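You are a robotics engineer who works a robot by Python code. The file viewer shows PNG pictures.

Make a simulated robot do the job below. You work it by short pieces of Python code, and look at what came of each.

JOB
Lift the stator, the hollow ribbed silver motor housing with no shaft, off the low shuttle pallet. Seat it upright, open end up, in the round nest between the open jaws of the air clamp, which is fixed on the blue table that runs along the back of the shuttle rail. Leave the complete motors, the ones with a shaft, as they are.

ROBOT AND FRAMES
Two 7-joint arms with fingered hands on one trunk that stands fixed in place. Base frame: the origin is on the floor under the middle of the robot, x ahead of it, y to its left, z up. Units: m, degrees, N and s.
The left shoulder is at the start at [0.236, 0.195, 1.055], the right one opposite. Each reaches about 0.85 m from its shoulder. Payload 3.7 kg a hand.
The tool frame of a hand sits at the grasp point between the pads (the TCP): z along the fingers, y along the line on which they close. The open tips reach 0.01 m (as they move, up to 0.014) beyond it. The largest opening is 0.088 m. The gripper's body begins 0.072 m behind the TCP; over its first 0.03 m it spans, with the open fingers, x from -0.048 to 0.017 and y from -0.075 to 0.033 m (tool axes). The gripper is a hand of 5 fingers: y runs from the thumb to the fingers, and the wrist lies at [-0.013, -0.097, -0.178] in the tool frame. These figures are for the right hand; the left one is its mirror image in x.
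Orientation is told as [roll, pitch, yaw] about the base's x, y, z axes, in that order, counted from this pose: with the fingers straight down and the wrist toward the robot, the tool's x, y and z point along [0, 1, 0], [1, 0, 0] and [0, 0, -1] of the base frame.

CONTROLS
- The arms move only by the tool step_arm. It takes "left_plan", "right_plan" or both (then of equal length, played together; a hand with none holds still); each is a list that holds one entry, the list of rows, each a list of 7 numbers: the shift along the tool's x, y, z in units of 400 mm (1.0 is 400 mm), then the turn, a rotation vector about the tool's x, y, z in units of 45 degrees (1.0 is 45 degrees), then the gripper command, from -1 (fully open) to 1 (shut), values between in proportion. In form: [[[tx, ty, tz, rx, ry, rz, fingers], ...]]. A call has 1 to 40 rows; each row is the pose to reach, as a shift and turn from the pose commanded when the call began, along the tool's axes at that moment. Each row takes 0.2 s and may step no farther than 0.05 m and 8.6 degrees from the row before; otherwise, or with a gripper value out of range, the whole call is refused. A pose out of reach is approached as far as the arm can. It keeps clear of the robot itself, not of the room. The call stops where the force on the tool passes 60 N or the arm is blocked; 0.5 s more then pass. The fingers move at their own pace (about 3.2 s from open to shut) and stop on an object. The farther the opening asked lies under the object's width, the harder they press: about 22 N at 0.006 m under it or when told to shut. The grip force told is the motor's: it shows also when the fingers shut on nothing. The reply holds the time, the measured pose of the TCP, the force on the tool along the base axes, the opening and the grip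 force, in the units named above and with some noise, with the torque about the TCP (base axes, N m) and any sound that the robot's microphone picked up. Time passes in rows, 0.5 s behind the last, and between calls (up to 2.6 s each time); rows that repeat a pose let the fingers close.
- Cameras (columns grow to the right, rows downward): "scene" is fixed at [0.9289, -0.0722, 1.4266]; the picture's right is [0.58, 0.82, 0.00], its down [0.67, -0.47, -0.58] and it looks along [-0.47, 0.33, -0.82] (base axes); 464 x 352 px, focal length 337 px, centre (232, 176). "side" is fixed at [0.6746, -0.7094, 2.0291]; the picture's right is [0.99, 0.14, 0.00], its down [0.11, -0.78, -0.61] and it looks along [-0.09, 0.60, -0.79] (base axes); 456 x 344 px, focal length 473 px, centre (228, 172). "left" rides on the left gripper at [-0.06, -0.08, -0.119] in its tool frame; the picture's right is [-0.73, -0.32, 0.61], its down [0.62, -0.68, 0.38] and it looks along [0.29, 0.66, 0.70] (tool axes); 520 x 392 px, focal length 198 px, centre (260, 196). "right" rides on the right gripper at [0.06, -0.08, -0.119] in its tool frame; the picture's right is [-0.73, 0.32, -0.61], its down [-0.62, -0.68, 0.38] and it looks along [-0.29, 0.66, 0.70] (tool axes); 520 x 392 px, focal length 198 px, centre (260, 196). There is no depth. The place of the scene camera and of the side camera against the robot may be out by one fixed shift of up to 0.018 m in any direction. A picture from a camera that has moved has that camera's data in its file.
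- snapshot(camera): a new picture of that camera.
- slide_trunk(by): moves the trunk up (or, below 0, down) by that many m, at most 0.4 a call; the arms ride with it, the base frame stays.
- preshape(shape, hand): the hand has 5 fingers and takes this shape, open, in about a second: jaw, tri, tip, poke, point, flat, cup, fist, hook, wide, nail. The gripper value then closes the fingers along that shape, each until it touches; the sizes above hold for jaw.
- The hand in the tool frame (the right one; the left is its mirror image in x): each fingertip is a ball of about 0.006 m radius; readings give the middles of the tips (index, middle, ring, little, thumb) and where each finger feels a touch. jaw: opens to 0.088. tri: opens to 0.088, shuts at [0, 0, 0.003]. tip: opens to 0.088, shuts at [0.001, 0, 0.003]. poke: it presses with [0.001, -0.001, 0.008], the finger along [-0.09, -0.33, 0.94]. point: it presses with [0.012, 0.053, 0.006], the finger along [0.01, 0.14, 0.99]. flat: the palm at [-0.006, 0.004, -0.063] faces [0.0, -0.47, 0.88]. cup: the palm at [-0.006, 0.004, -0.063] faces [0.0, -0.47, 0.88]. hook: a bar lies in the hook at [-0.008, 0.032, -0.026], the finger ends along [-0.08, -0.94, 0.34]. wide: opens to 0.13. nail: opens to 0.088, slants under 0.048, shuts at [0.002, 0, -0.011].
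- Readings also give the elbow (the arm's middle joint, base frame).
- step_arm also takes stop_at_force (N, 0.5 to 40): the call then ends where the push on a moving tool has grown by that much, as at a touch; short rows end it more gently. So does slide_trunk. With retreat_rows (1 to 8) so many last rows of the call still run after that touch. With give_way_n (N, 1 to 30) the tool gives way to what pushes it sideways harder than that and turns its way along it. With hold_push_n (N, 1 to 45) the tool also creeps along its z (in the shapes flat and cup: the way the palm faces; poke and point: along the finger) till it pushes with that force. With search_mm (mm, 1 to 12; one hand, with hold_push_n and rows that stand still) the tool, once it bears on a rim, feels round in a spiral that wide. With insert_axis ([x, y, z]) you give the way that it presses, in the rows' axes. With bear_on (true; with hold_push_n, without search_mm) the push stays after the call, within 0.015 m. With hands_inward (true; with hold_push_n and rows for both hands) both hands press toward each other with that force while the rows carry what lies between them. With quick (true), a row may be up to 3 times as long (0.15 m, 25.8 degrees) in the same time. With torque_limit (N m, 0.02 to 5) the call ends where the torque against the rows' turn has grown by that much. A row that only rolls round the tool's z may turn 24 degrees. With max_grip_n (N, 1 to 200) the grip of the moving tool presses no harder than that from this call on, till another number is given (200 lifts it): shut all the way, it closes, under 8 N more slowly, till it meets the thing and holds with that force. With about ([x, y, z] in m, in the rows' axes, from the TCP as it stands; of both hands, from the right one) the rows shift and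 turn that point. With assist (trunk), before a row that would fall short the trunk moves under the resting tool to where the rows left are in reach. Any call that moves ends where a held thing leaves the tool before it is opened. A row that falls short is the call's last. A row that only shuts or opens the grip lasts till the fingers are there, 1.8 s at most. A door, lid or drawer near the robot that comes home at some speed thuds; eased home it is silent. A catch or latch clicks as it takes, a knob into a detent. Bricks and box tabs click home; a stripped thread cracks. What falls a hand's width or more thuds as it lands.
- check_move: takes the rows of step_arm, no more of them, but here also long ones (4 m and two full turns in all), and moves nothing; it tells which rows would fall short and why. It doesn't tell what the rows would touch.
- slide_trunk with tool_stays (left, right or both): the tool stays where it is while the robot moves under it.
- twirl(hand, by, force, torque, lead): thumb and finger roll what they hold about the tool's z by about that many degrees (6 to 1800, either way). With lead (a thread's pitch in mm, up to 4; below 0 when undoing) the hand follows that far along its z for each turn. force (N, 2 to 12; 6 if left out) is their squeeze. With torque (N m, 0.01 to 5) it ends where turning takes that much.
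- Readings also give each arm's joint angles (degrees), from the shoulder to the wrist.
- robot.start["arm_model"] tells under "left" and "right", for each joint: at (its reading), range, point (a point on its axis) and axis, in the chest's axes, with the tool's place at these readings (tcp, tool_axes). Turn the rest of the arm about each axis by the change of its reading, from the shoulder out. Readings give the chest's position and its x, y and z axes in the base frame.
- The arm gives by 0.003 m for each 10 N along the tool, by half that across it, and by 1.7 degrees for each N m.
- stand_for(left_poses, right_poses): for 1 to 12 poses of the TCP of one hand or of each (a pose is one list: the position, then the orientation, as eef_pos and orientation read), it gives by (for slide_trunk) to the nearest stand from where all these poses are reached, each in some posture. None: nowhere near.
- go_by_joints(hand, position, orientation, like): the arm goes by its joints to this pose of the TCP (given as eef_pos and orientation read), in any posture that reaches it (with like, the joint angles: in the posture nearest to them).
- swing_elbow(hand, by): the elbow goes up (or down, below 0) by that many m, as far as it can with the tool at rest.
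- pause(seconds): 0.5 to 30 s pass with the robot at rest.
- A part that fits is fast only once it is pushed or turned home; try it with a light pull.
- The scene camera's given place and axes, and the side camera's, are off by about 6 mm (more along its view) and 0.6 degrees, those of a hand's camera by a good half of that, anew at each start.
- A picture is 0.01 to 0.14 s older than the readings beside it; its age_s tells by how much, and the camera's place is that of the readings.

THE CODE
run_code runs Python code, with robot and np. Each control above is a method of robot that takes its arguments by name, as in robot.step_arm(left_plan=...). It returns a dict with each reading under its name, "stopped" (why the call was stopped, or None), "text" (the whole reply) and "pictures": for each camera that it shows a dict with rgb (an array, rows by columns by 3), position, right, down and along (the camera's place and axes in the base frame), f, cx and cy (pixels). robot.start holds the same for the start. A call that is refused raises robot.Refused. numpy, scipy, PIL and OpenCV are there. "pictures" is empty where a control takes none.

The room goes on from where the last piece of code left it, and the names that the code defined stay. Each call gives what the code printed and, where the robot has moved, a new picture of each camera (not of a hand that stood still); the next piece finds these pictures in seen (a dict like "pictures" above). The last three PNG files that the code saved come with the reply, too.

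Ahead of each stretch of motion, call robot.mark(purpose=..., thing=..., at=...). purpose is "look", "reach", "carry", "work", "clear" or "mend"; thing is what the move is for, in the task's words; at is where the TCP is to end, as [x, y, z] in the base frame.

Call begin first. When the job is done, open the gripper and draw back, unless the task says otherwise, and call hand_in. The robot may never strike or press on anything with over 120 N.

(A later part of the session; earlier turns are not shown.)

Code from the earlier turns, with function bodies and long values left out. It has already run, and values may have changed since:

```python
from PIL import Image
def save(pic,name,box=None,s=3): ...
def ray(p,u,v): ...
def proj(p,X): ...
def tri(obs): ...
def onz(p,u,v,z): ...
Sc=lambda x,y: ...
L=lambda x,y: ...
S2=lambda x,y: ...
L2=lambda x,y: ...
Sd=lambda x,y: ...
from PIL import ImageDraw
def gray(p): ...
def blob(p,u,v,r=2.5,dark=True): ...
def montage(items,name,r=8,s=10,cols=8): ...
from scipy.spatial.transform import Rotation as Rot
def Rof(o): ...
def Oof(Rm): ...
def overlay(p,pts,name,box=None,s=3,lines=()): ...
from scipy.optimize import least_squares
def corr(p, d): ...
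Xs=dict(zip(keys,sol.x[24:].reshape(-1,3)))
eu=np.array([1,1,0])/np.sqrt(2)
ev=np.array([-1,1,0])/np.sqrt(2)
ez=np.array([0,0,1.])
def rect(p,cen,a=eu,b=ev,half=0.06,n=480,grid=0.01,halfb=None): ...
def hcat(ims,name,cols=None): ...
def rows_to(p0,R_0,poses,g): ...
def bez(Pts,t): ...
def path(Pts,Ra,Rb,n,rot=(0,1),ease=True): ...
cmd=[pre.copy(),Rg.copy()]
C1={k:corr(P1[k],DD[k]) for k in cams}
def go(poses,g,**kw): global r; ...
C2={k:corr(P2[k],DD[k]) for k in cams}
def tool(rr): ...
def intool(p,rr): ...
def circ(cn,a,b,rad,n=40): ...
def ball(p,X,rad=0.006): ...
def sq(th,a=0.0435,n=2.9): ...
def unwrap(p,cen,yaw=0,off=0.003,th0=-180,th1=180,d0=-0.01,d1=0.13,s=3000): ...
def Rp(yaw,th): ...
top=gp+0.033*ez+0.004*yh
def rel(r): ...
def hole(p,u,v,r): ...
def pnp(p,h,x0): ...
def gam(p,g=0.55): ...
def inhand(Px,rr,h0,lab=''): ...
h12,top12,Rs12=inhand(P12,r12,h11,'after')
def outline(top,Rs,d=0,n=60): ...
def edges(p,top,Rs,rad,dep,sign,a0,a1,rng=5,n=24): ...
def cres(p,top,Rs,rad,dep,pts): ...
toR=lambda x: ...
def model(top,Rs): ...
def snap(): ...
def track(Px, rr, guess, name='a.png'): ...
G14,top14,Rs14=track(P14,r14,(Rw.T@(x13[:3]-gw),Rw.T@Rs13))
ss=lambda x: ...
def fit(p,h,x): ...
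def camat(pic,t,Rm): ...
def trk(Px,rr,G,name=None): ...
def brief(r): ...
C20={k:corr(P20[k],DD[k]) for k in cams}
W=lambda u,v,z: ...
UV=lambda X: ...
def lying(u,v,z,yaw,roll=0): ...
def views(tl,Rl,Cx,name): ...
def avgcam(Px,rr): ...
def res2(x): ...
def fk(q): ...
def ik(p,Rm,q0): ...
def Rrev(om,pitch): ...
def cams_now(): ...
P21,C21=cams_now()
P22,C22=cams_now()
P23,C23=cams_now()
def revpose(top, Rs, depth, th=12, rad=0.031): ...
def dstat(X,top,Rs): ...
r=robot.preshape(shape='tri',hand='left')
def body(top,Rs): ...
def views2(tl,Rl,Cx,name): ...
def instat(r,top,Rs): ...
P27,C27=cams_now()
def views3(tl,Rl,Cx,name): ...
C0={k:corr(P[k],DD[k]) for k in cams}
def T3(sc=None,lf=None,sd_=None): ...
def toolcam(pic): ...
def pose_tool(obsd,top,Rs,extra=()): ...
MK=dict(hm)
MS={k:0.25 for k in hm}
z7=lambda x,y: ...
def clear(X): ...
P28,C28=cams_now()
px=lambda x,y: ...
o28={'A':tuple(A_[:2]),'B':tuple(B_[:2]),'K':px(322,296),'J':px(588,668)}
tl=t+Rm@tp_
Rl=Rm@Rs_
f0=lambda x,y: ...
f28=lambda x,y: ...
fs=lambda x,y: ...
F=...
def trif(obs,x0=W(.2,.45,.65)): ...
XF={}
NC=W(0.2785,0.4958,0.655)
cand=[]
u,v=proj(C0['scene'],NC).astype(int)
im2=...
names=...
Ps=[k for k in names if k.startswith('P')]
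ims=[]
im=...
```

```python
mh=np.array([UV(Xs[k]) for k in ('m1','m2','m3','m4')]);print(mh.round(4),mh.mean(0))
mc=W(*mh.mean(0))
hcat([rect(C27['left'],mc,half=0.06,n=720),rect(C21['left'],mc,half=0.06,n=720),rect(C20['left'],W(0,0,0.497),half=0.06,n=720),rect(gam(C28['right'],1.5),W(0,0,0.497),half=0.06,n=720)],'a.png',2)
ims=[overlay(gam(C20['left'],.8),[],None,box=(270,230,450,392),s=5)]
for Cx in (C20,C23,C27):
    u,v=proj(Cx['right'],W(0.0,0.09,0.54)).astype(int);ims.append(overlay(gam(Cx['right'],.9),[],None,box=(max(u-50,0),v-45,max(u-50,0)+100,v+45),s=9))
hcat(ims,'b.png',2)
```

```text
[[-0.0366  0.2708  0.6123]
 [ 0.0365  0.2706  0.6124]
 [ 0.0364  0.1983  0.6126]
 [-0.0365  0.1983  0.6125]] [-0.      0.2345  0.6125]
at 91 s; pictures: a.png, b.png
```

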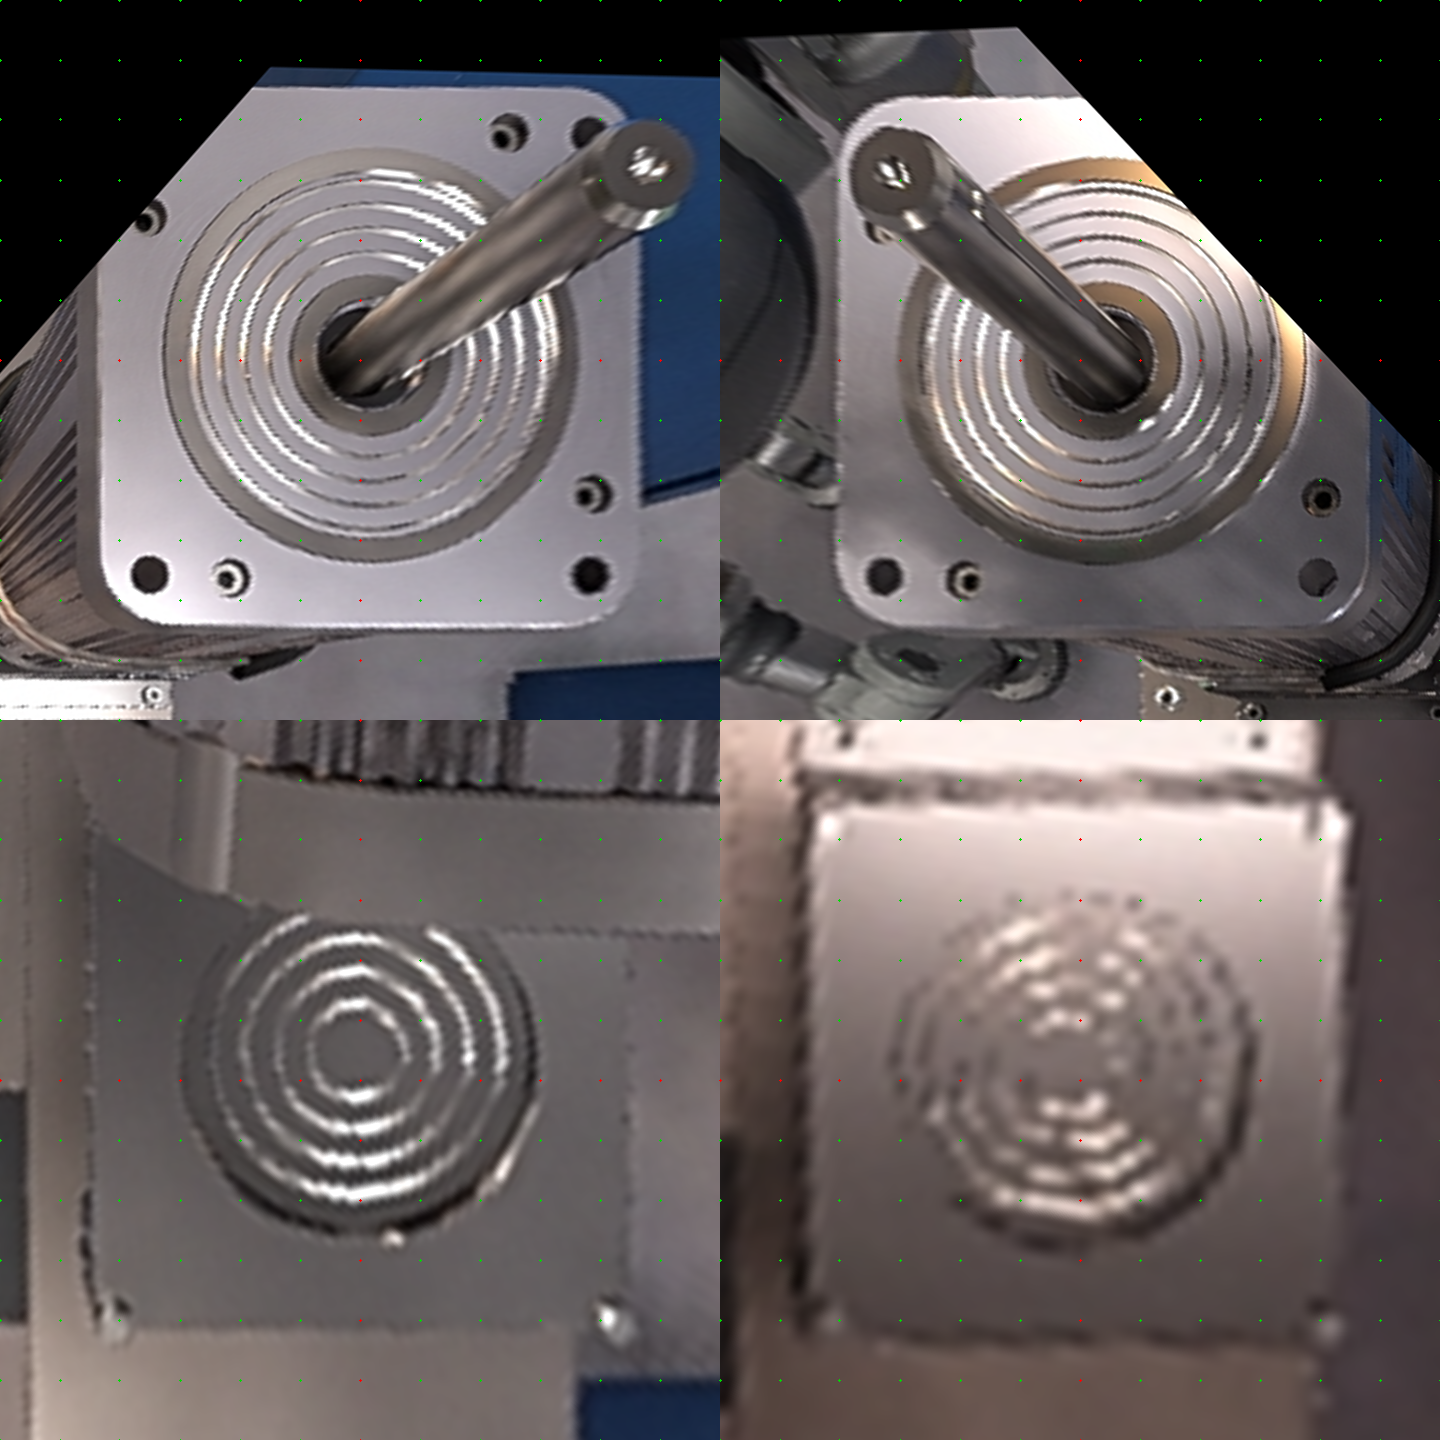

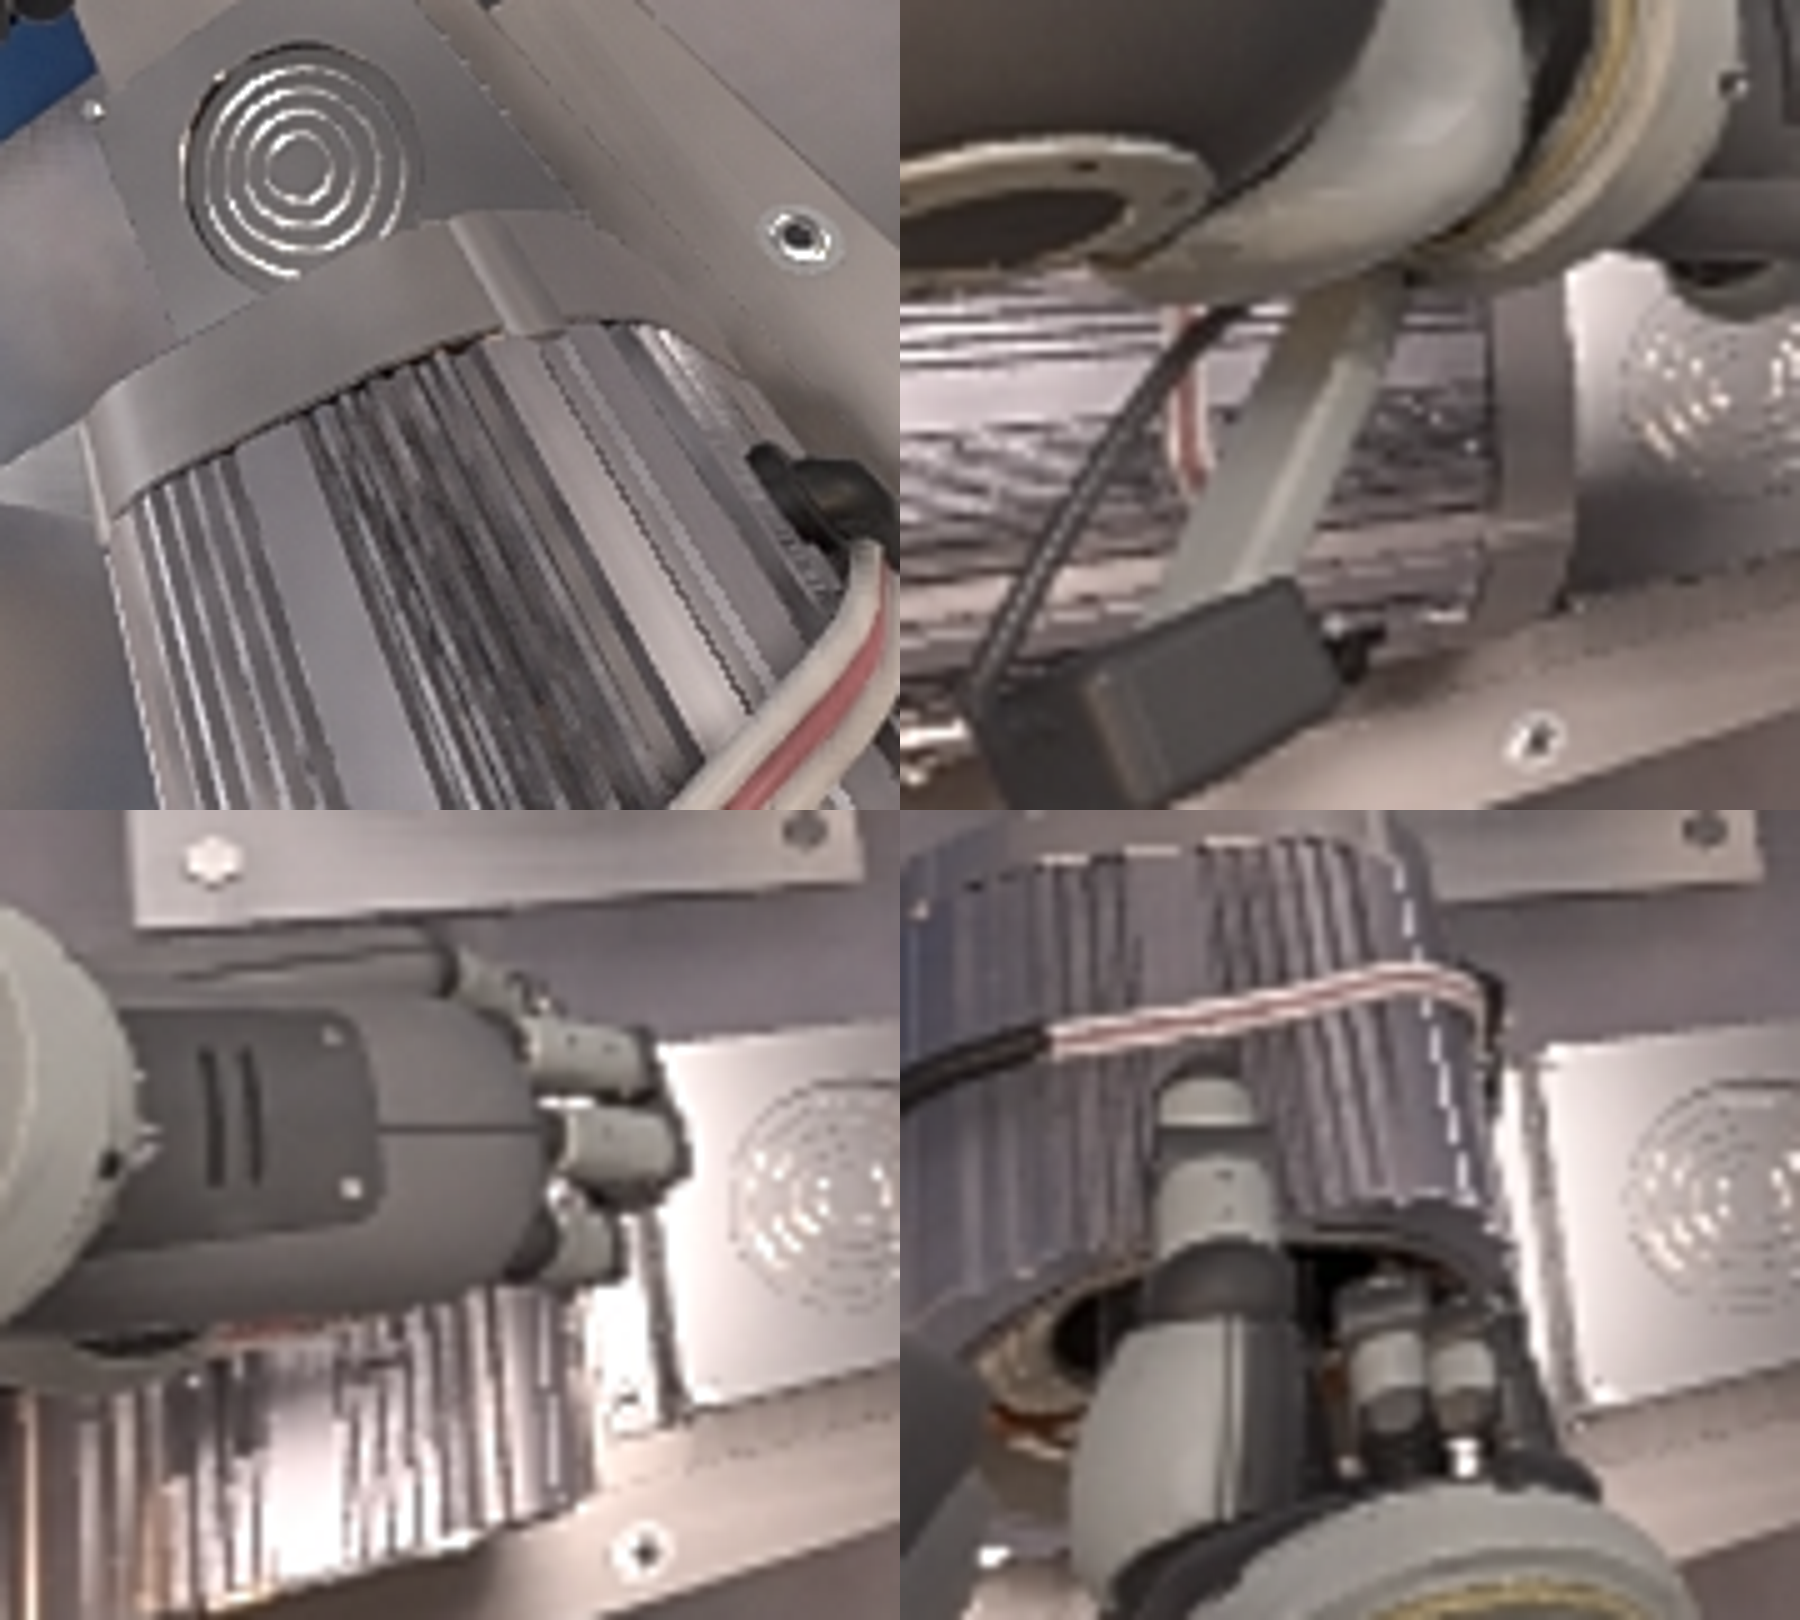

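```python
ims=[]
for Cx in (C20,C21,C23,C27):
    for cm,hw in (('scene',30),('side',25)):
        u,v=proj(Cx[cm],W(0.0,0.09,0.545)).astype(int);ims.append(overlay(gam(Cx[cm],.8),[],None,box=(u-hw,v-hw,u+hw,v+hw),s=int(250/hw)).resize((490,490)))
hcat(ims,'a.png',4)
print(np.round(sq(np.radians(np.arange(0,46,5))),4))
print(UV(top),UV(top12),UV(top14))
ims=[overlay(gam(C23['left'],.8),[],None,box=(180,130,400,350),s=4),overlay(gam(C22['left'],.8),[],None,box=(170,130,390,350),s=4),overlay(gam(C1['left'],.7),[],None,box=(280,190,390,300),s=8),overlay(gam(C2['left'],.7),[],None,box=(270,190,380,300),s=8)]
hcat(ims,'b.png',2)
```

```text
[0.0435 0.0437 0.0441 0.0447 0.0455 0.0463 0.0471 0.0478 0.0483 0.0484]
[-0.0005 -0.0047  0.6222] [ 0.0059 -0.0078  0.6437] [ 0.0032 -0.0018  0.6051]
at 91 s; pictures: a.png, b.png
```

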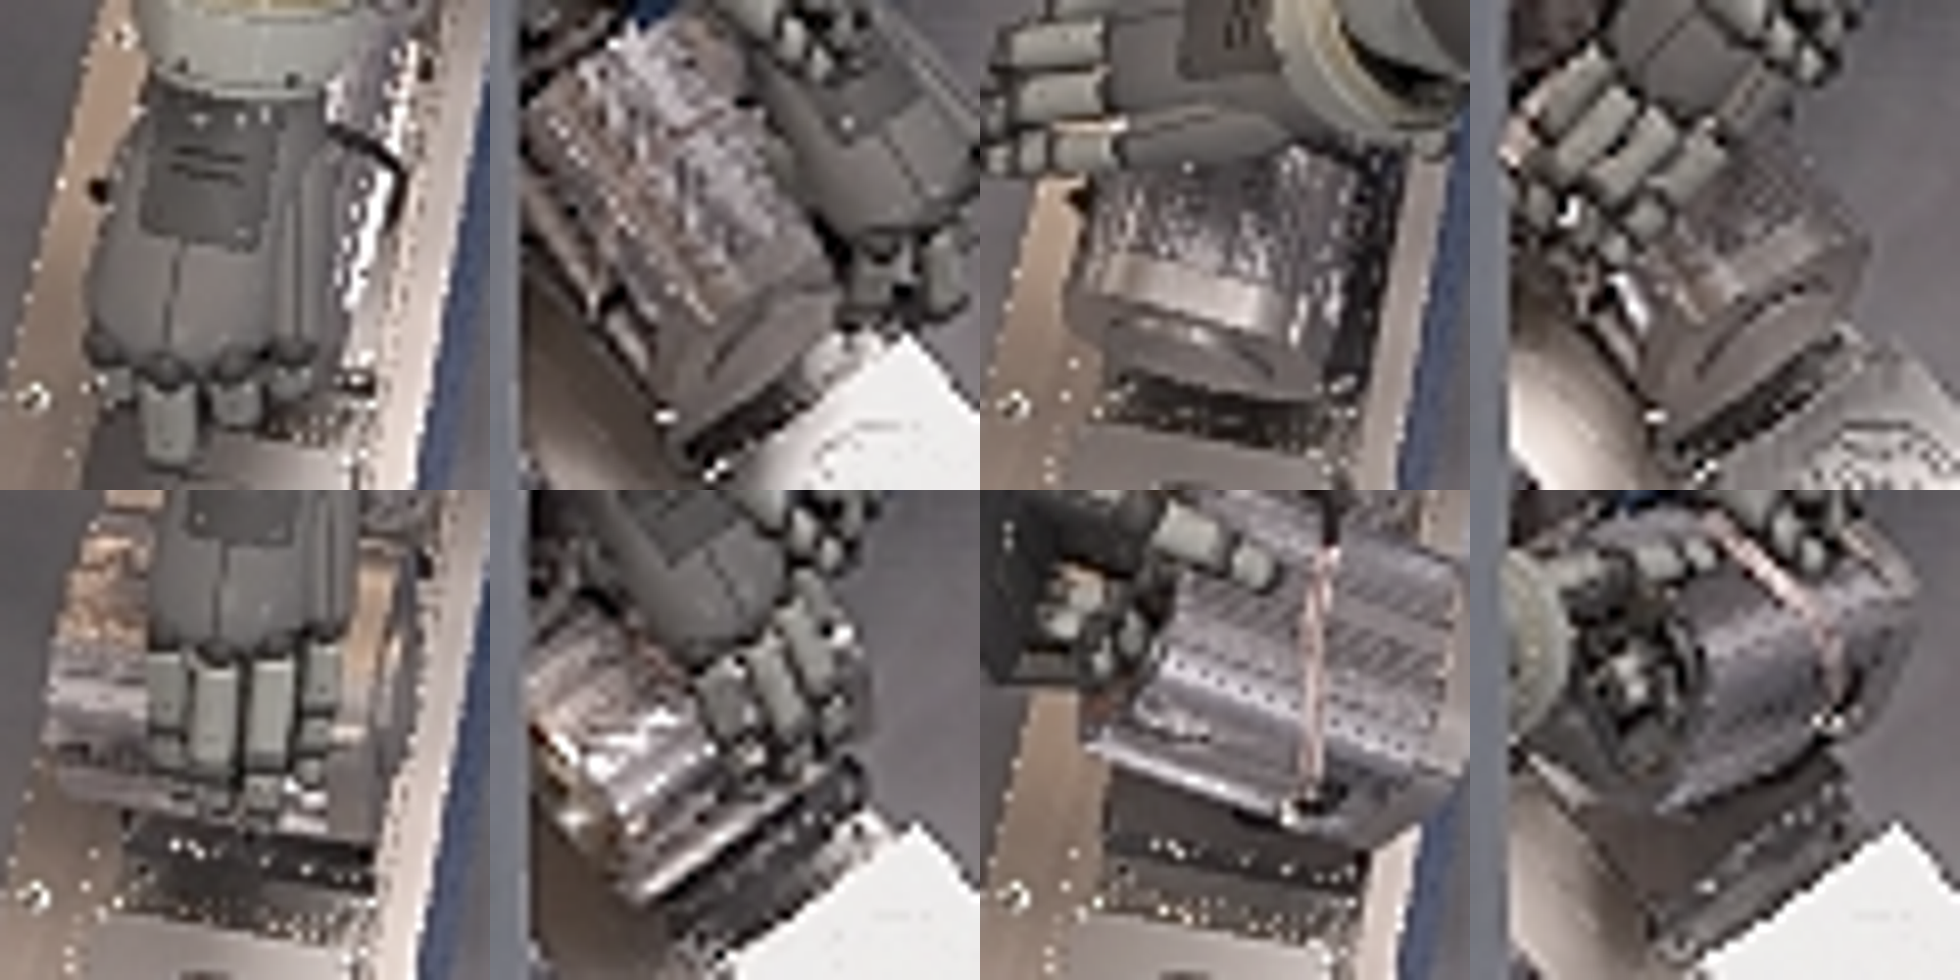

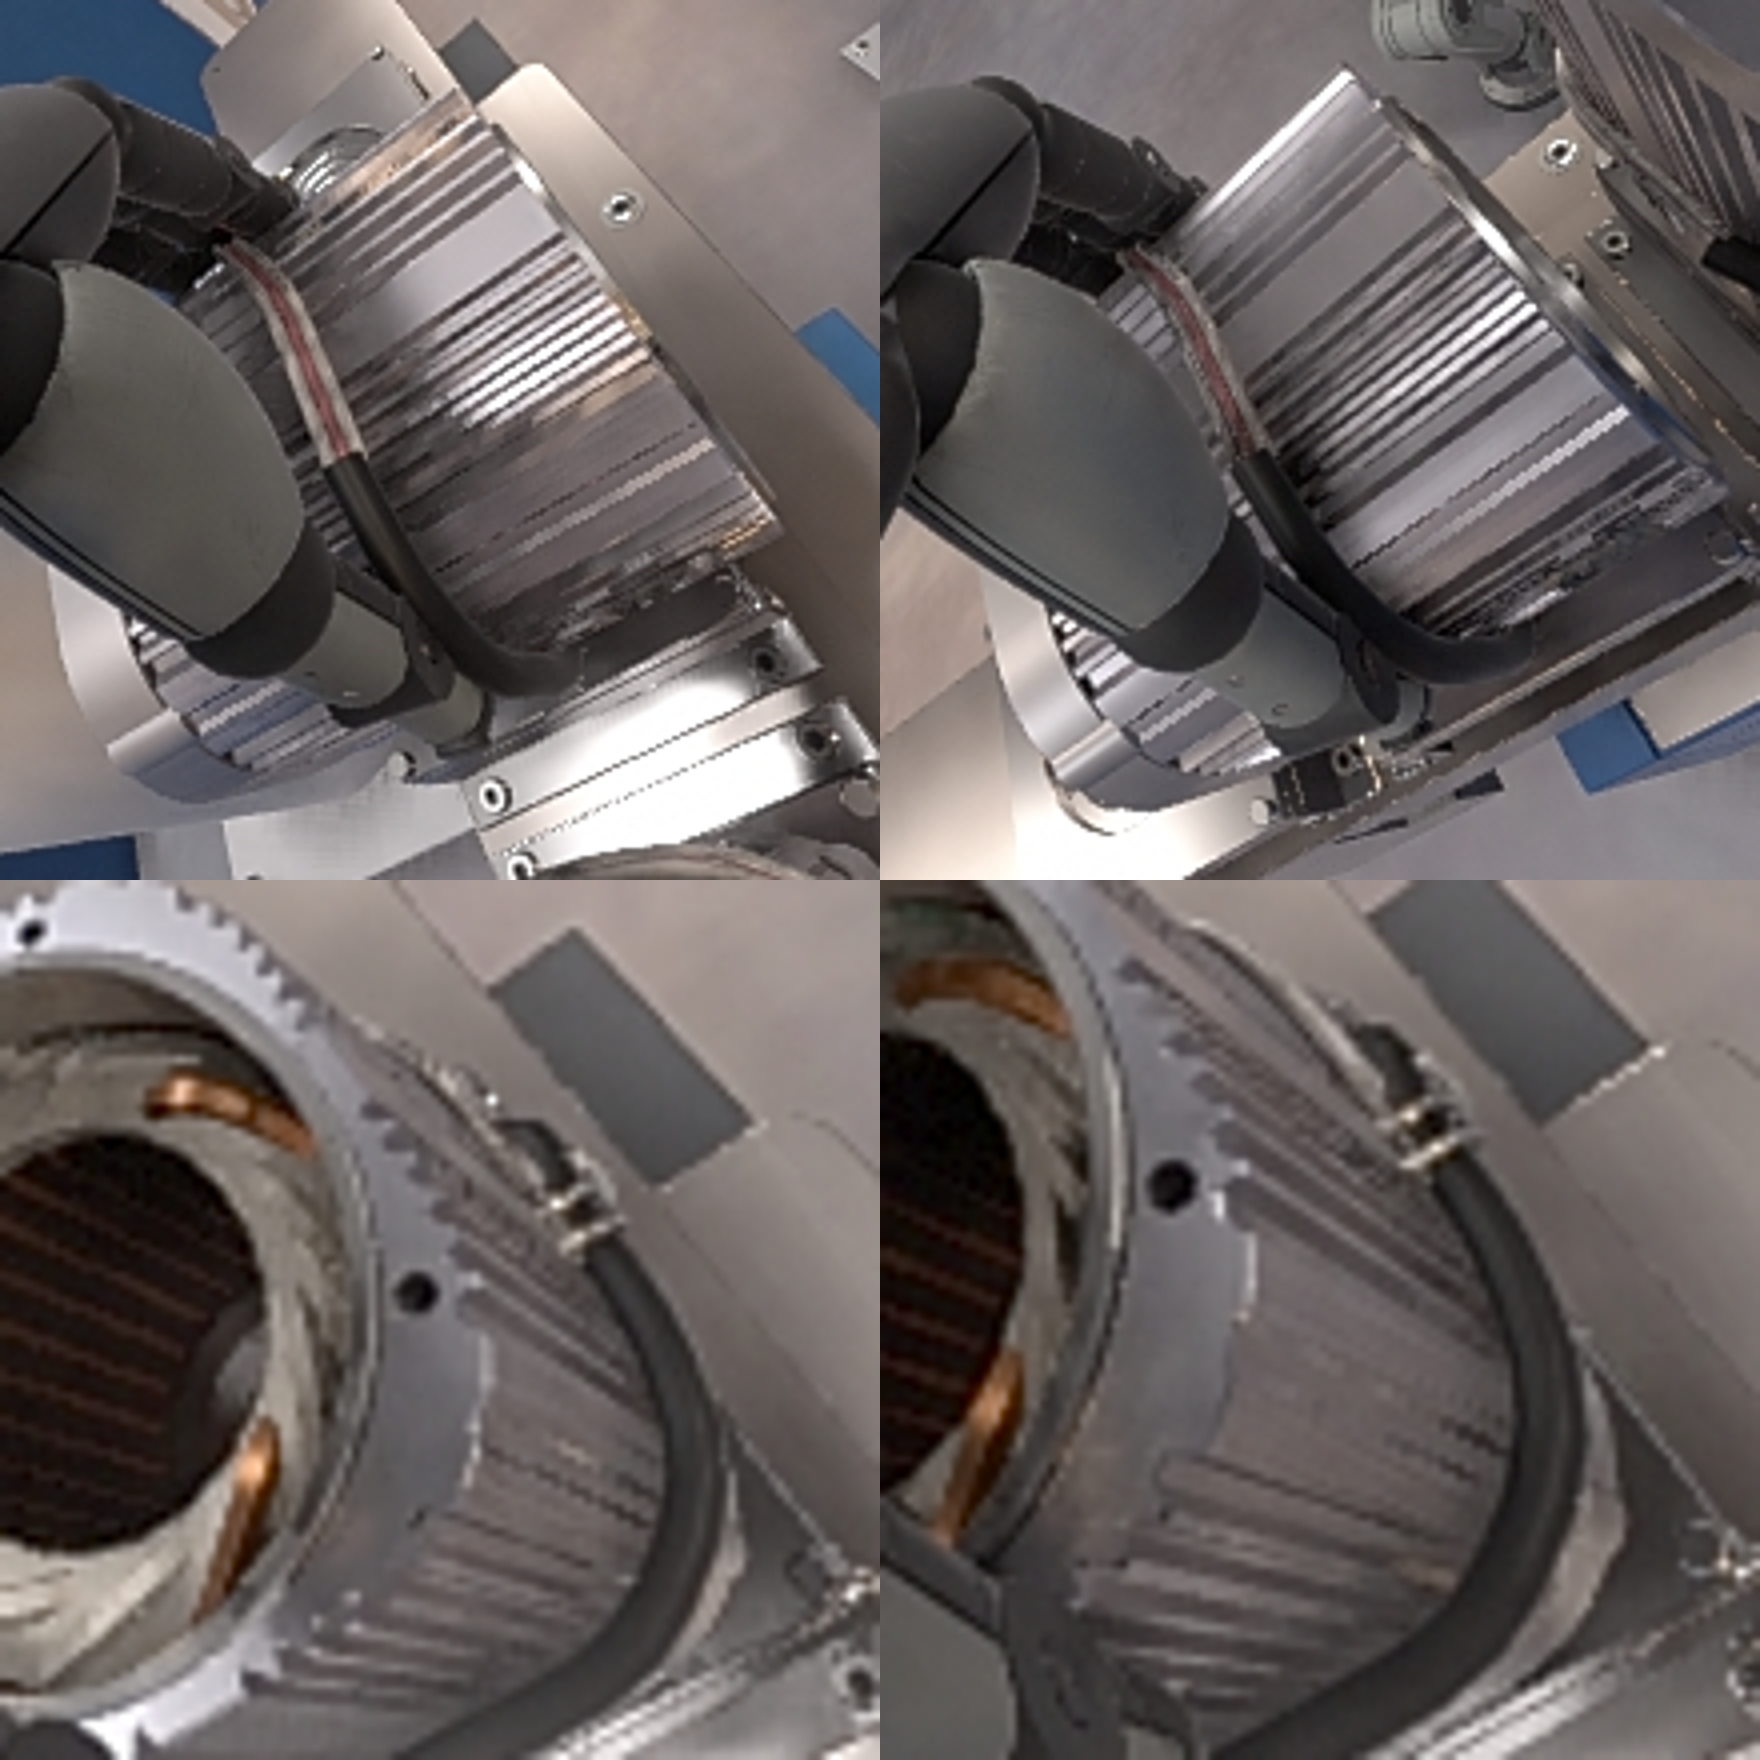

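```python
stack=[np.asarray(robot.snapshot(camera='left')['pictures']['left']['rgb']).astype(float) for _ in range(8)]
L28=dict(C28['left']);L28['rgb']=np.mean(stack,0)
def polymask(polys):
    m=Image.new('L',(520*5,392*5),0);d=ImageDraw.Draw(m)
    for p in polys: d.polygon([(a*5,b*5) for a,b in p],fill=255)
    return np.asarray(m.resize((520,392),Image.BOX))>200
def axisfit(p,groups,Rl0,span=8,step=0.5):
    g=np.asarray(p['rgb']).astype(float).mean(2);out=np.zeros((int(2*span/step)+1,)*2);ang=np.arange(-span,span+1e-6,step)
    for polys in groups:
        m=polymask(polys);yy,xx=np.nonzero(m);I=np.clip(g[m],0,np.percentile(g[m],93))
        D=np.array(p['along'])+((xx+.5-p['cx'])/p['f'])[:,None]*np.array(p['right'])+((yy+.5-p['cy'])/p['f'])[:,None]*np.array(p['down'])
        D/=np.linalg.norm(D,axis=1)[:,None];dm=D.mean(0)
        for i,a in enumerate(ang):
            for j,b in enumerate(ang):
                d=Rl0@np.array([np.tan(np.radians(a)),np.tan(np.radians(b)),1]);d/=np.linalg.norm(d)
                e1=np.cross(d,dm);sn=np.linalg.norm(e1);e1/=sn;e2=np.cross(e1,d)
                ph=np.arctan2(D@e1,D@e2)*sn*p['f']
                K=np.exp(-0.5*((ph[:,None]-ph[None,:])/0.35)**2);np.fill_diagonal(K,0)
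                pr=(K@I+1e-3*I.mean())/(K.sum(1)+1e-3);out[i,j]+=np.abs(pr-I).sum()
    i,j=np.unravel_index(out.argmin(),out.shape);d=Rl0@np.array([np.tan(np.radians(ang[i])),np.tan(np.radians(ang[j])),1]);d/=np.linalg.norm(d)
    return d,ang[i],ang[j],out
pl=lambda L:[px(*a) for a in L]
grp=[[pl([(395,650),(470,580),(490,530),(525,470),(530,410),(520,350),(470,270),(485,265),(560,335),(620,430),(635,500),(625,570),(565,645),(500,690),(440,675)]),pl([(685,520),(700,560),(695,630),(660,665),(600,700),(530,745),(500,750),(600,680),(665,590)])]]
d,a,b,out=axisfit(L28,grp,Rl,span=8,step=1)
print(a,b,'gamma',np.degrees(np.arccos(d[2])),'az',np.degrees(np.arctan2(d[1],d[0])))
np.set_printoptions(linewidth=200);print((out/out.min()*100-100).round().astype(int))
overlay(gam(L28,.7),[tl+Rl@np.array([0.0369,-0.0231,-0.089])],'a.png',box=(250,135,350,265),s=11)
```

```text
-1.0 0.0 gamma 63.45190595690471 az -44.11209078897533
[[54 54 53 51 50 50 49 49 49 47 42 40 39 34 25 19 16]
 [53 53 51 50 49 48 48 48 47 42 39 39 33 25 17 14 18]
 [52 52 50 49 48 47 47 47 42 38 37 33 23 15 12 18 25]
 [52 50 48 48 47 46 46 42 37 36 32 22 12 10 18 26 30]
 [50 49 47 46 45 45 42 37 34 31 20  8  8 18 26 31 34]
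 [48 47 45 44 43 41 36 32 29 18  5  7 19 27 31 34 38]
 [46 44 43 42 40 35 30 27 16  2  7 21 28 32 35 38 40]
 [43 41 39 38 34 27 25 14  0 10 23 30 33 36 39 41 43]
 [40 38 36 33 26 23 13  1 13 26 31 34 38 41 43 45 46]
 [37 34 32 26 23 13  5 17 28 34 37 40 44 46 48 49 50]
 [36 33 28 23 15 10 21 32 37 40 44 48 50 51 52 53 53]
 [36 32 25 21 18 27 37 42 45 49 52 53 54 55 55 56 56]
 [35 30 27 25 32 42 45 48 53 55 56 56 56 57 57 58 58]
 [36 33 30 37 44 48 52 56 57 57 58 59 59 60 60 60 60]
 [36 35 41 46 51 56 58 59 59 60 61 61 61 61 62 62 62]
 [36 40 45 51 56 58 58 59 61 61 61 61 62 63 63 63 64]
 [38 43 50 54 56 57 58 59 59 60 60 61 62 62 63 63 63]]
at 91 s; pictures: a.png
```

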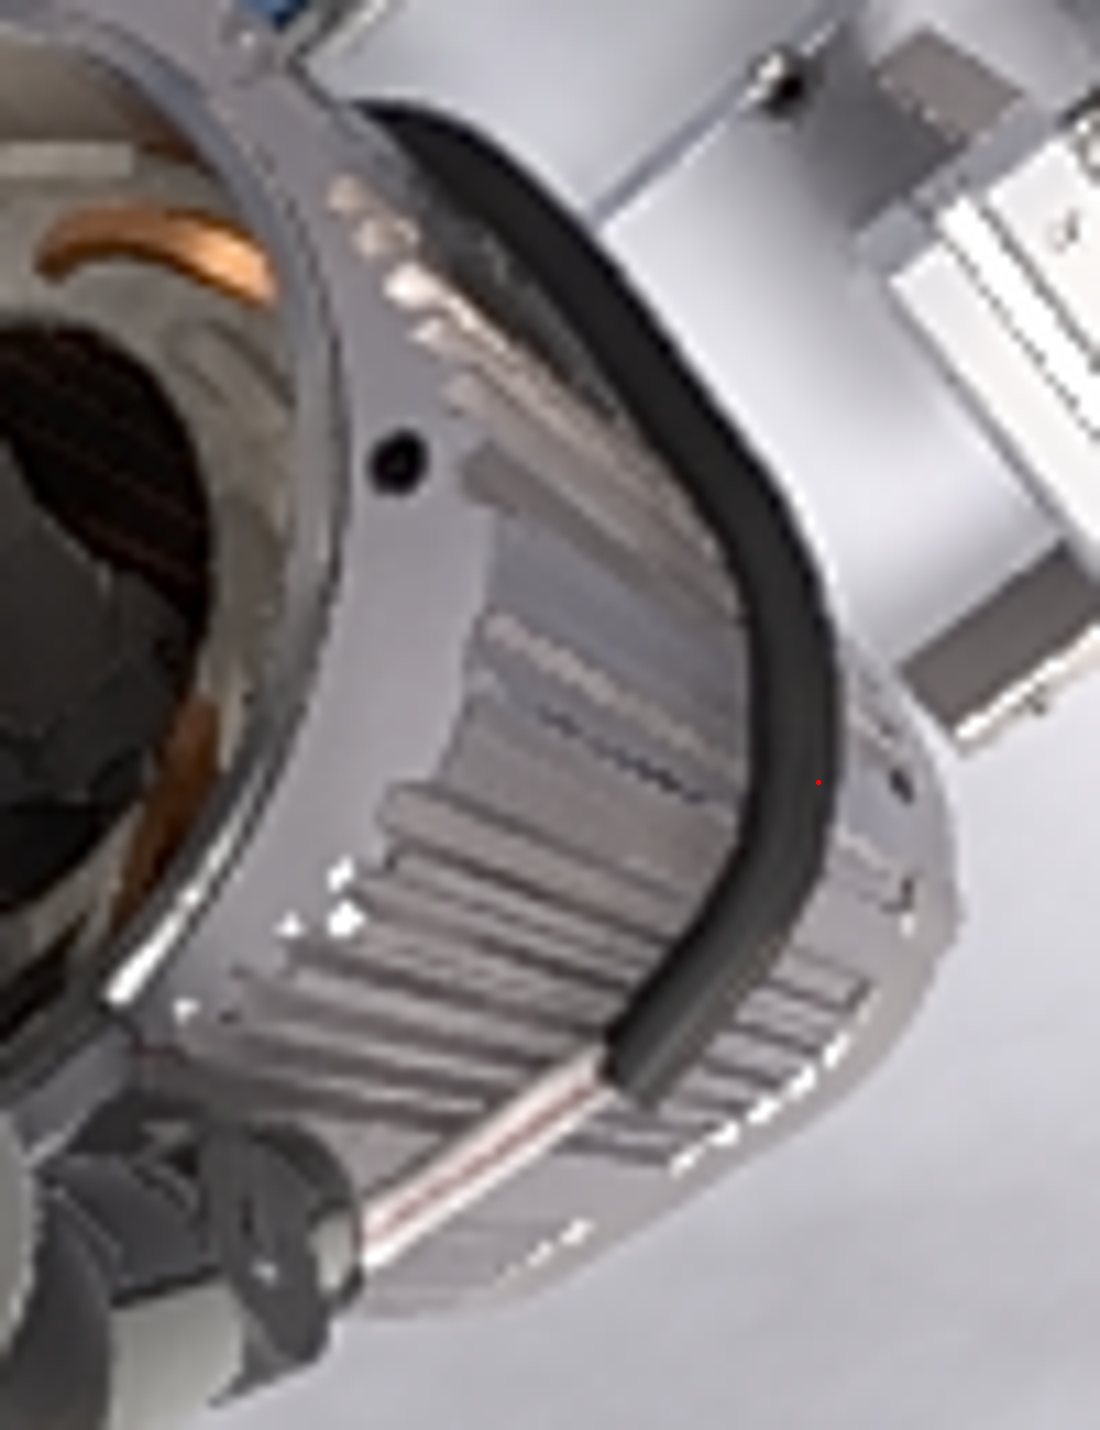

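```python
def fitpose(Cx,obsL,obsS,top,Rs,axis=None,sa=0.4):
    def f(x):
        Rr=Rot.from_rotvec(x[3:]).as_matrix()@Rs;out=[]
        for k,uv in obsL.items(): out.append((proj(Cx['left'],top+x[:3]+Rr@MK[k])-np.array(uv))/MS[k])
        for k,uv in obsS.items(): out.append((proj(Cx['scene'],top+x[:3]+Rr@MK[k])-np.array(uv))/0.35)
        if axis is not None: out.append((Rr[:,2]-axis)/np.radians(sa))
        return np.concatenate(out)
    s=least_squares(f,np.zeros(6),x_scale=[.01]*3+[.1]*3);return top+s.x[:3],Rot.from_rotvec(s.x[3:]).as_matrix()@Rs,s.fun
def tell(tl,Rl):
    a=Rl[:,2]
    print('top',UV(tl).round(4),'boss',UV(tl-0.111*a).round(4),'lean to -v %.1f  to +u %.1f'%(np.degrees(np.arctan2(-a@ev,a[2])),np.degrees(np.arcsin(a@eu))),'roll %.1f'%np.degrees(np.arcsin(Rl[:,1]@eu)))
oS={'A':hole(P28['scene'],321.5,169.7,1.3),'B':hole(P28['scene'],321.5,147.5,1.3)};print(oS)
tl,Rl,res=fitpose(C28,{k:o28[k] for k in 'AB'},oS,tl,Rl,axis=d);print(res.round(1));tell(tl,Rl);instat(r,tl,Rl)
tl28,Rl28=tl,Rl
t,Rm=tool(r);G28=(Rm.T@(tl-t),Rm.T@Rl)
def onplane(p,uv,tl,Rl,dep):
    o,dd=ray(p,*uv);o=Rl.T@(o-tl);dd=Rl.T@dd;return o+dd*(-dep-o[2])/dd[2]
p11=lambda x,y:(250+x/11,135+y/11)
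a0=onplane(C28['left'],p11(425,787),tl,Rl,0);print('rib top',a0.round(4))
for dep in (0.08,0.085,0.089,0.093,0.097): print(dep,onplane(C28['left'],p11(864,987),tl,Rl,dep).round(4))
hcat([rect(gam(L28,.7),tl-dep*Rl[:,2],a=Rl[:,0],b=Rl[:,1],half=0.06,n=840) for dep in (0,0.089)],'a.png',2)
```

```text
{'A': (np.float64(321.5), np.float64(169.71917347967297)), 'B': (np.float64(321.60790025635043), np.float64(147.5))}
[-0.   0.1 -0.1 -0.1 -0.4 -0.1 -0.  -0.4 -0.1  0.   0.1]
top [0.2736 0.3494 0.7741] boss [0.2721 0.4486 0.7245] lean to -v 63.4  to +u 0.8 roll -2.3
TCP [-0.0031, -0.0385, -0.0227] tips [[0.0039, -0.02, -0.0302], [-0.0087, -0.0196, -0.0304], [-0.0237, -0.0319, 0.0321], [-0.0329, -0.0328, 0.0373], [-0.003, -0.0484, -0.021]]
touch [[0.0034, -0.0234, -0.0298], [-0.0086, -0.0224, -0.0308], None, None, [-0.0041, -0.0441, -0.0218]]
raw [[-0.0077, 0.0193, 0.0037], [0.0048, 0.0202, 0.004], [0.0213, -0.0032, -0.0549], [0.0306, -0.0048, -0.0597], [0.0003, -0.0101, 0.0002]] [[-0.0071, 0.0159, 0.004], [0.0048, 0.0175, 0.0049], None, None, [0.0013, -0.0057, 0.0002]]
rib top [ 0.0284 -0.0401  0.    ]
0.08 [ 0.0294 -0.0427 -0.08  ]
0.085 [ 0.0287 -0.0415 -0.085 ]
0.089 [ 0.028  -0.0406 -0.089 ]
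0.093 [ 0.0274 -0.0396 -0.093 ]
0.097 [ 0.0268 -0.0386 -0.097 ]
at 91 s; pictures: a.png
```

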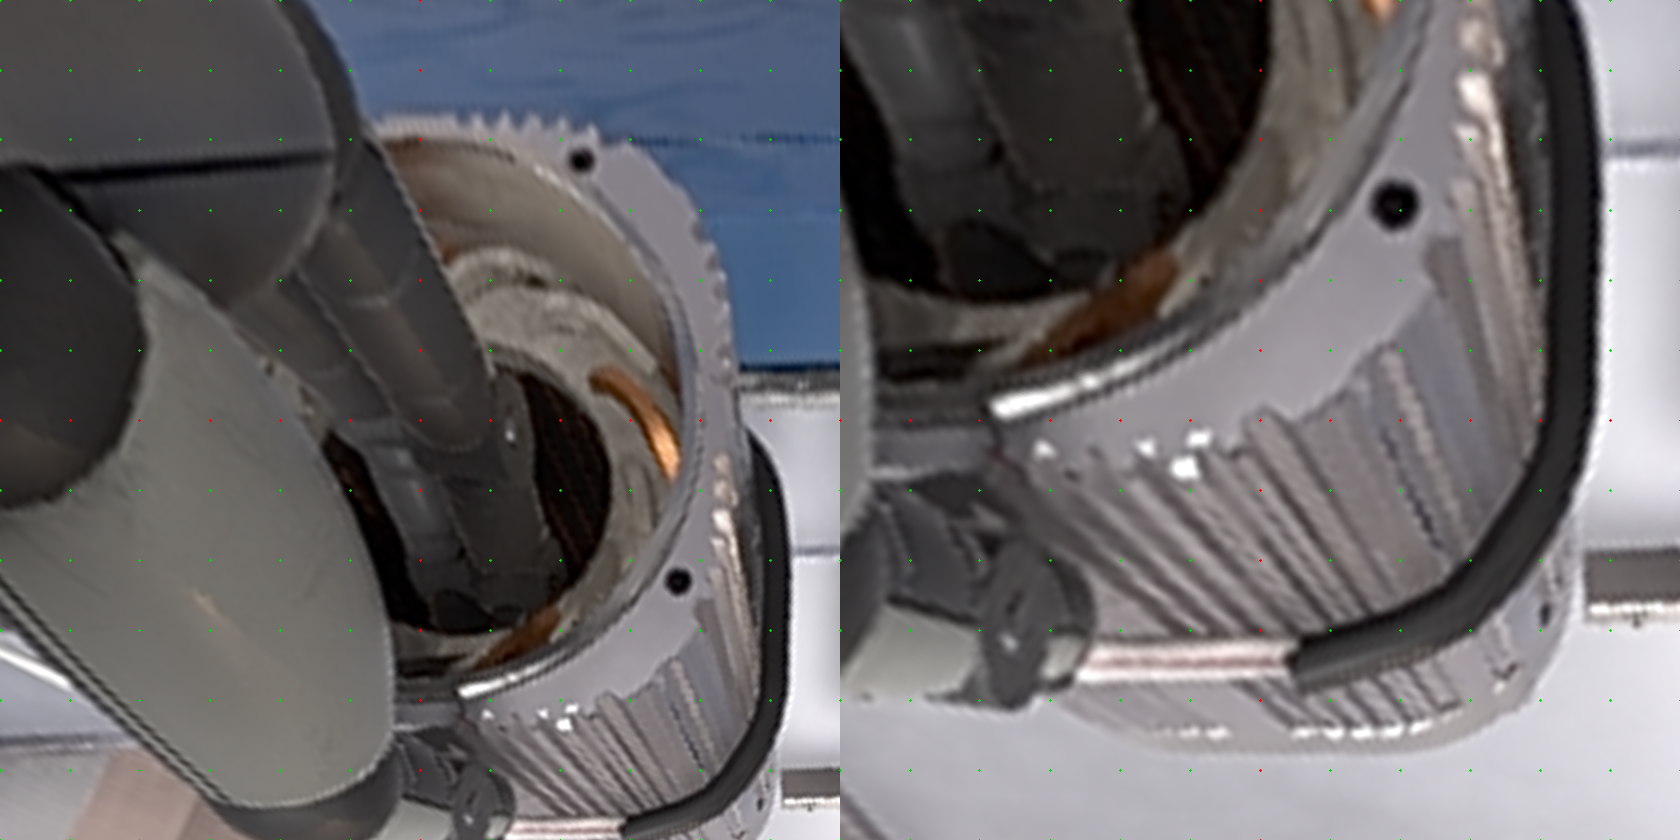

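```python
NC=W(0.2781,0.4956,0.655);EDGE=W(0.2781,0.4545,0.6547)
Gc=(cmd[1].T@(tl28-cmd[0]),cmd[1].T@Rl28)
def Rst(g): return Rot.from_rotvec(np.radians(g)*eu).as_matrix()@np.stack([-eu,-ev,ez],1)
def handfor(g,ps,pw,G=None):
    G=G or Gc;Rs=Rst(g);top=pw-Rs@np.array(ps);Rh=Rs@G[1].T;return top-Rh@G[0],Rh
print(Rst(63.4).round(2),Rl28.round(2))
ps0=[0,0.0403,-0.105]
pc,Rc=handfor(60,ps0,EDGE);axs=Rst(60)[:,2]
print(UV(cmd[0]),UV(pc),Oof(Rc))
dn1=path([cmd[0],cmd[0]*0.5+0.5*(pc+0.03*axs),pc+0.018*axs,pc+0.006*axs],cmd[1],Rc,9)
for p,R in dn1: print(UV(p).round(4))
seq=dn1+[(pc,Rc)]+[handfor(g,ps0,EDGE) for g in (55,50,45,40,35,30)]+[handfor(g,[0,0.029,-0.111],NC-0.029*ev) for g in (25,20,15,10,5,0)]
for p,R in seq[9:]: print(UV(p).round(4),np.round(Oof(R),1))
print(robot.check_move(left_plan=rows_to(cmd[0],cmd[1],seq,1))['text'])
```

```text
[[-0.71  0.32  0.63]
 [-0.71 -0.32 -0.63]
 [ 0.   -0.89  0.45]] [[-0.71  0.29  0.64]
 [-0.7  -0.34 -0.62]
 [ 0.04 -0.89  0.45]]
[0.279 0.385 0.797] [0.2823 0.4207 0.763 ] [  7.226   70.9624 -37.7149]
[0.2792 0.3856 0.7958]
[0.2797 0.3876 0.7926]
[0.2804 0.3911 0.788 ]
[0.281  0.3958 0.7826]
[0.2816 0.4012 0.7772]
[0.282  0.4065 0.7724]
[0.2823 0.4112 0.7688]
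[0.2823 0.4143 0.7667]
[0.2823 0.4155 0.766 ]
[0.2823 0.4207 0.763 ] [  7.2  71.  -37.7]
[0.2823 0.4302 0.7655] [  5.7  66.  -39.2]
[0.2823 0.44   0.7672] [  4.6  61.  -40.1]
[0.2823 0.4498 0.7681] [  3.9  56.  -40.8]
[0.2823 0.4597 0.7681] [  3.3  51.  -41.2]
[0.2823 0.4696 0.7672] [  2.8  46.1 -41.6]
[0.2823 0.4793 0.7654] [  2.4  41.1 -41.9]
[0.2823 0.4882 0.7638] [  2.1  36.1 -42.1]
[0.2823 0.4976 0.7615] [  1.8  31.1 -42.2]
[0.2823 0.5068 0.7584] [  1.5  26.1 -42.4]
[0.2823 0.5156 0.7545] [  1.3  21.1 -42.5]
[0.2823 0.5241 0.7498] [  1.   16.1 -42.5]
[0.2823 0.5322 0.7445] [  0.8  11.1 -42.6]
every row is in reach
left fingertips at the last pose, as now bent (base frame): [[0.522, 0.562, 0.737], [0.531, 0.571, 0.736], [0.533, 0.59, 0.798], [0.539, 0.598, 0.802], [0.507, 0.588, 0.744]]
at 91 s; pictures: scene, side
```

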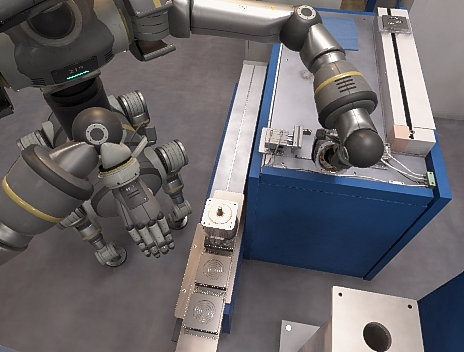

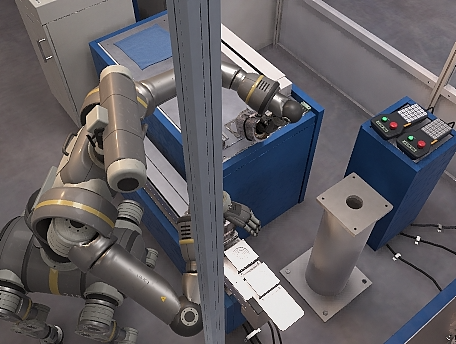

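```python
pe=pc-0.002*axs
dn1=path([cmd[0],cmd[0]*0.5+0.5*(pc+0.03*axs),pc+0.018*axs,pe],cmd[1],Rc,14,rot=(0,0.8))
robot.mark(purpose='carry',thing='stator',at=[float(a) for a in handfor(0,[0,0,-0.111],NC)[0]])
go(dn1,1,stop_at_force=3)
print(r['text'])
r29=r;P29,C29=cams_now()
def leftmarks(Cx,tl,Rl,keys='AB'):
    return {k:hole(Cx['left'],*proj(Cx['left'],tl+Rl@MK[k]),{'A':3,'B':4}[k]) for k in keys}
tl=cmd[0]+cmd[1]@Gc[0];Rl=cmd[1]@Gc[1]
print(leftmarks(C29,tl,Rl),o28)
hcat([overlay(gam(Cx['left'],.7),[],None,box=(190,100,370,280),s=5) for Cx in (C28,C29)],'a.png',2)
```

```text
{'clock': 93.9, 'stopped': None, 'left_eef_pos': [0.5928, 0.5016, 0.7609], 'left_orientation': [6.7, 71.1, -38.5], 'left_wrist_force': [0.3, 0.2, -16.3], 'left_mean force': None, 'left_moment': [-0.09, -0.15, -0.01], 'left_gripper_force': 22.3, 'left_elbow': [0.4071, 0.4782, 1.0089]} []
clock: 93.9
left_eef_pos: [0.5928, 0.5016, 0.7609]
left_orientation: [6.7, 71.1, -38.5]
left_wrist_force: [0.3, 0.2, -16.3]
left_moment: [-0.09, -0.15, -0.01]
left_opening: 0.0171
left_gripper_force: 22.3
left_shape: tri
left_fingertips: [[-0.0074, 0.0198, 0.0025], [0.0044, 0.0188, 0.0042], [0.0213, -0.0032, -0.0549], [0.0306, -0.0048, -0.0597], [0.0008, -0.0098, 0.0019]]
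left_touch: [[-0.0072, 0.0159, 0.004], [0.0049, 0.0168, 0.0044], -, -, [0.0004, -0.0059, 0.001]]
left_joint angles: [115.4, 62.9, -94.9, 81.3, 70.1, -102.1, -23.9]
left_elbow: [0.4071, 0.4782, 1.0089]
right_eef_pos: [0.6085, -0.017, 0.8712]
right_orientation: [-0.1, 0.0, 0.0]
right_wrist_force: [0.0, -0.5, 0.0]
right_moment: [0.01, 0.02, 0.02]
right_opening: 0.0874
right_gripper_force: 0.1
right_shape: jaw
right_fingertips: [[0.0053, 0.0481, 0.0027], [-0.0084, 0.0508, 0.0031], [-0.0233, 0.05, -0.0001], [-0.037, 0.0482, -0.0159], [0.0, -0.0498, 0.0007]]
right_joint angles: [103.7, 25.7, -65.9, 131.0, -141.1, 113.6, -98.8]
right_elbow: [0.5247, -0.3174, 0.9276]
left joints allow a turn about the tool's z of: [70.0, -110.0]
trunk travel left (down, up): [-0.085, 0.331]
chest position: [0.2201, 0.0005, 1.0668]
chest axes: [[0.7719, -0.0006, -0.6358], [0.0, 1.0, -0.001], [0.6358, 0.0008, 0.7719]]
{'A': (np.float64(236.83884461274278), np.float64(134.59466778213203)), 'B': (np.float64(286.76944189910165), np.float64(178.1209675347475))} {'A': (np.float64(237.18939621869475), np.float64(134.17572479029522)), 'B': (np.float64(286.2298184156265), np.float64(177.12468128505864)), 'K': (254.4, 159.2), 'J': (307.6, 233.6)}
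at 94 s; pictures: scene, left, side, a.png
```

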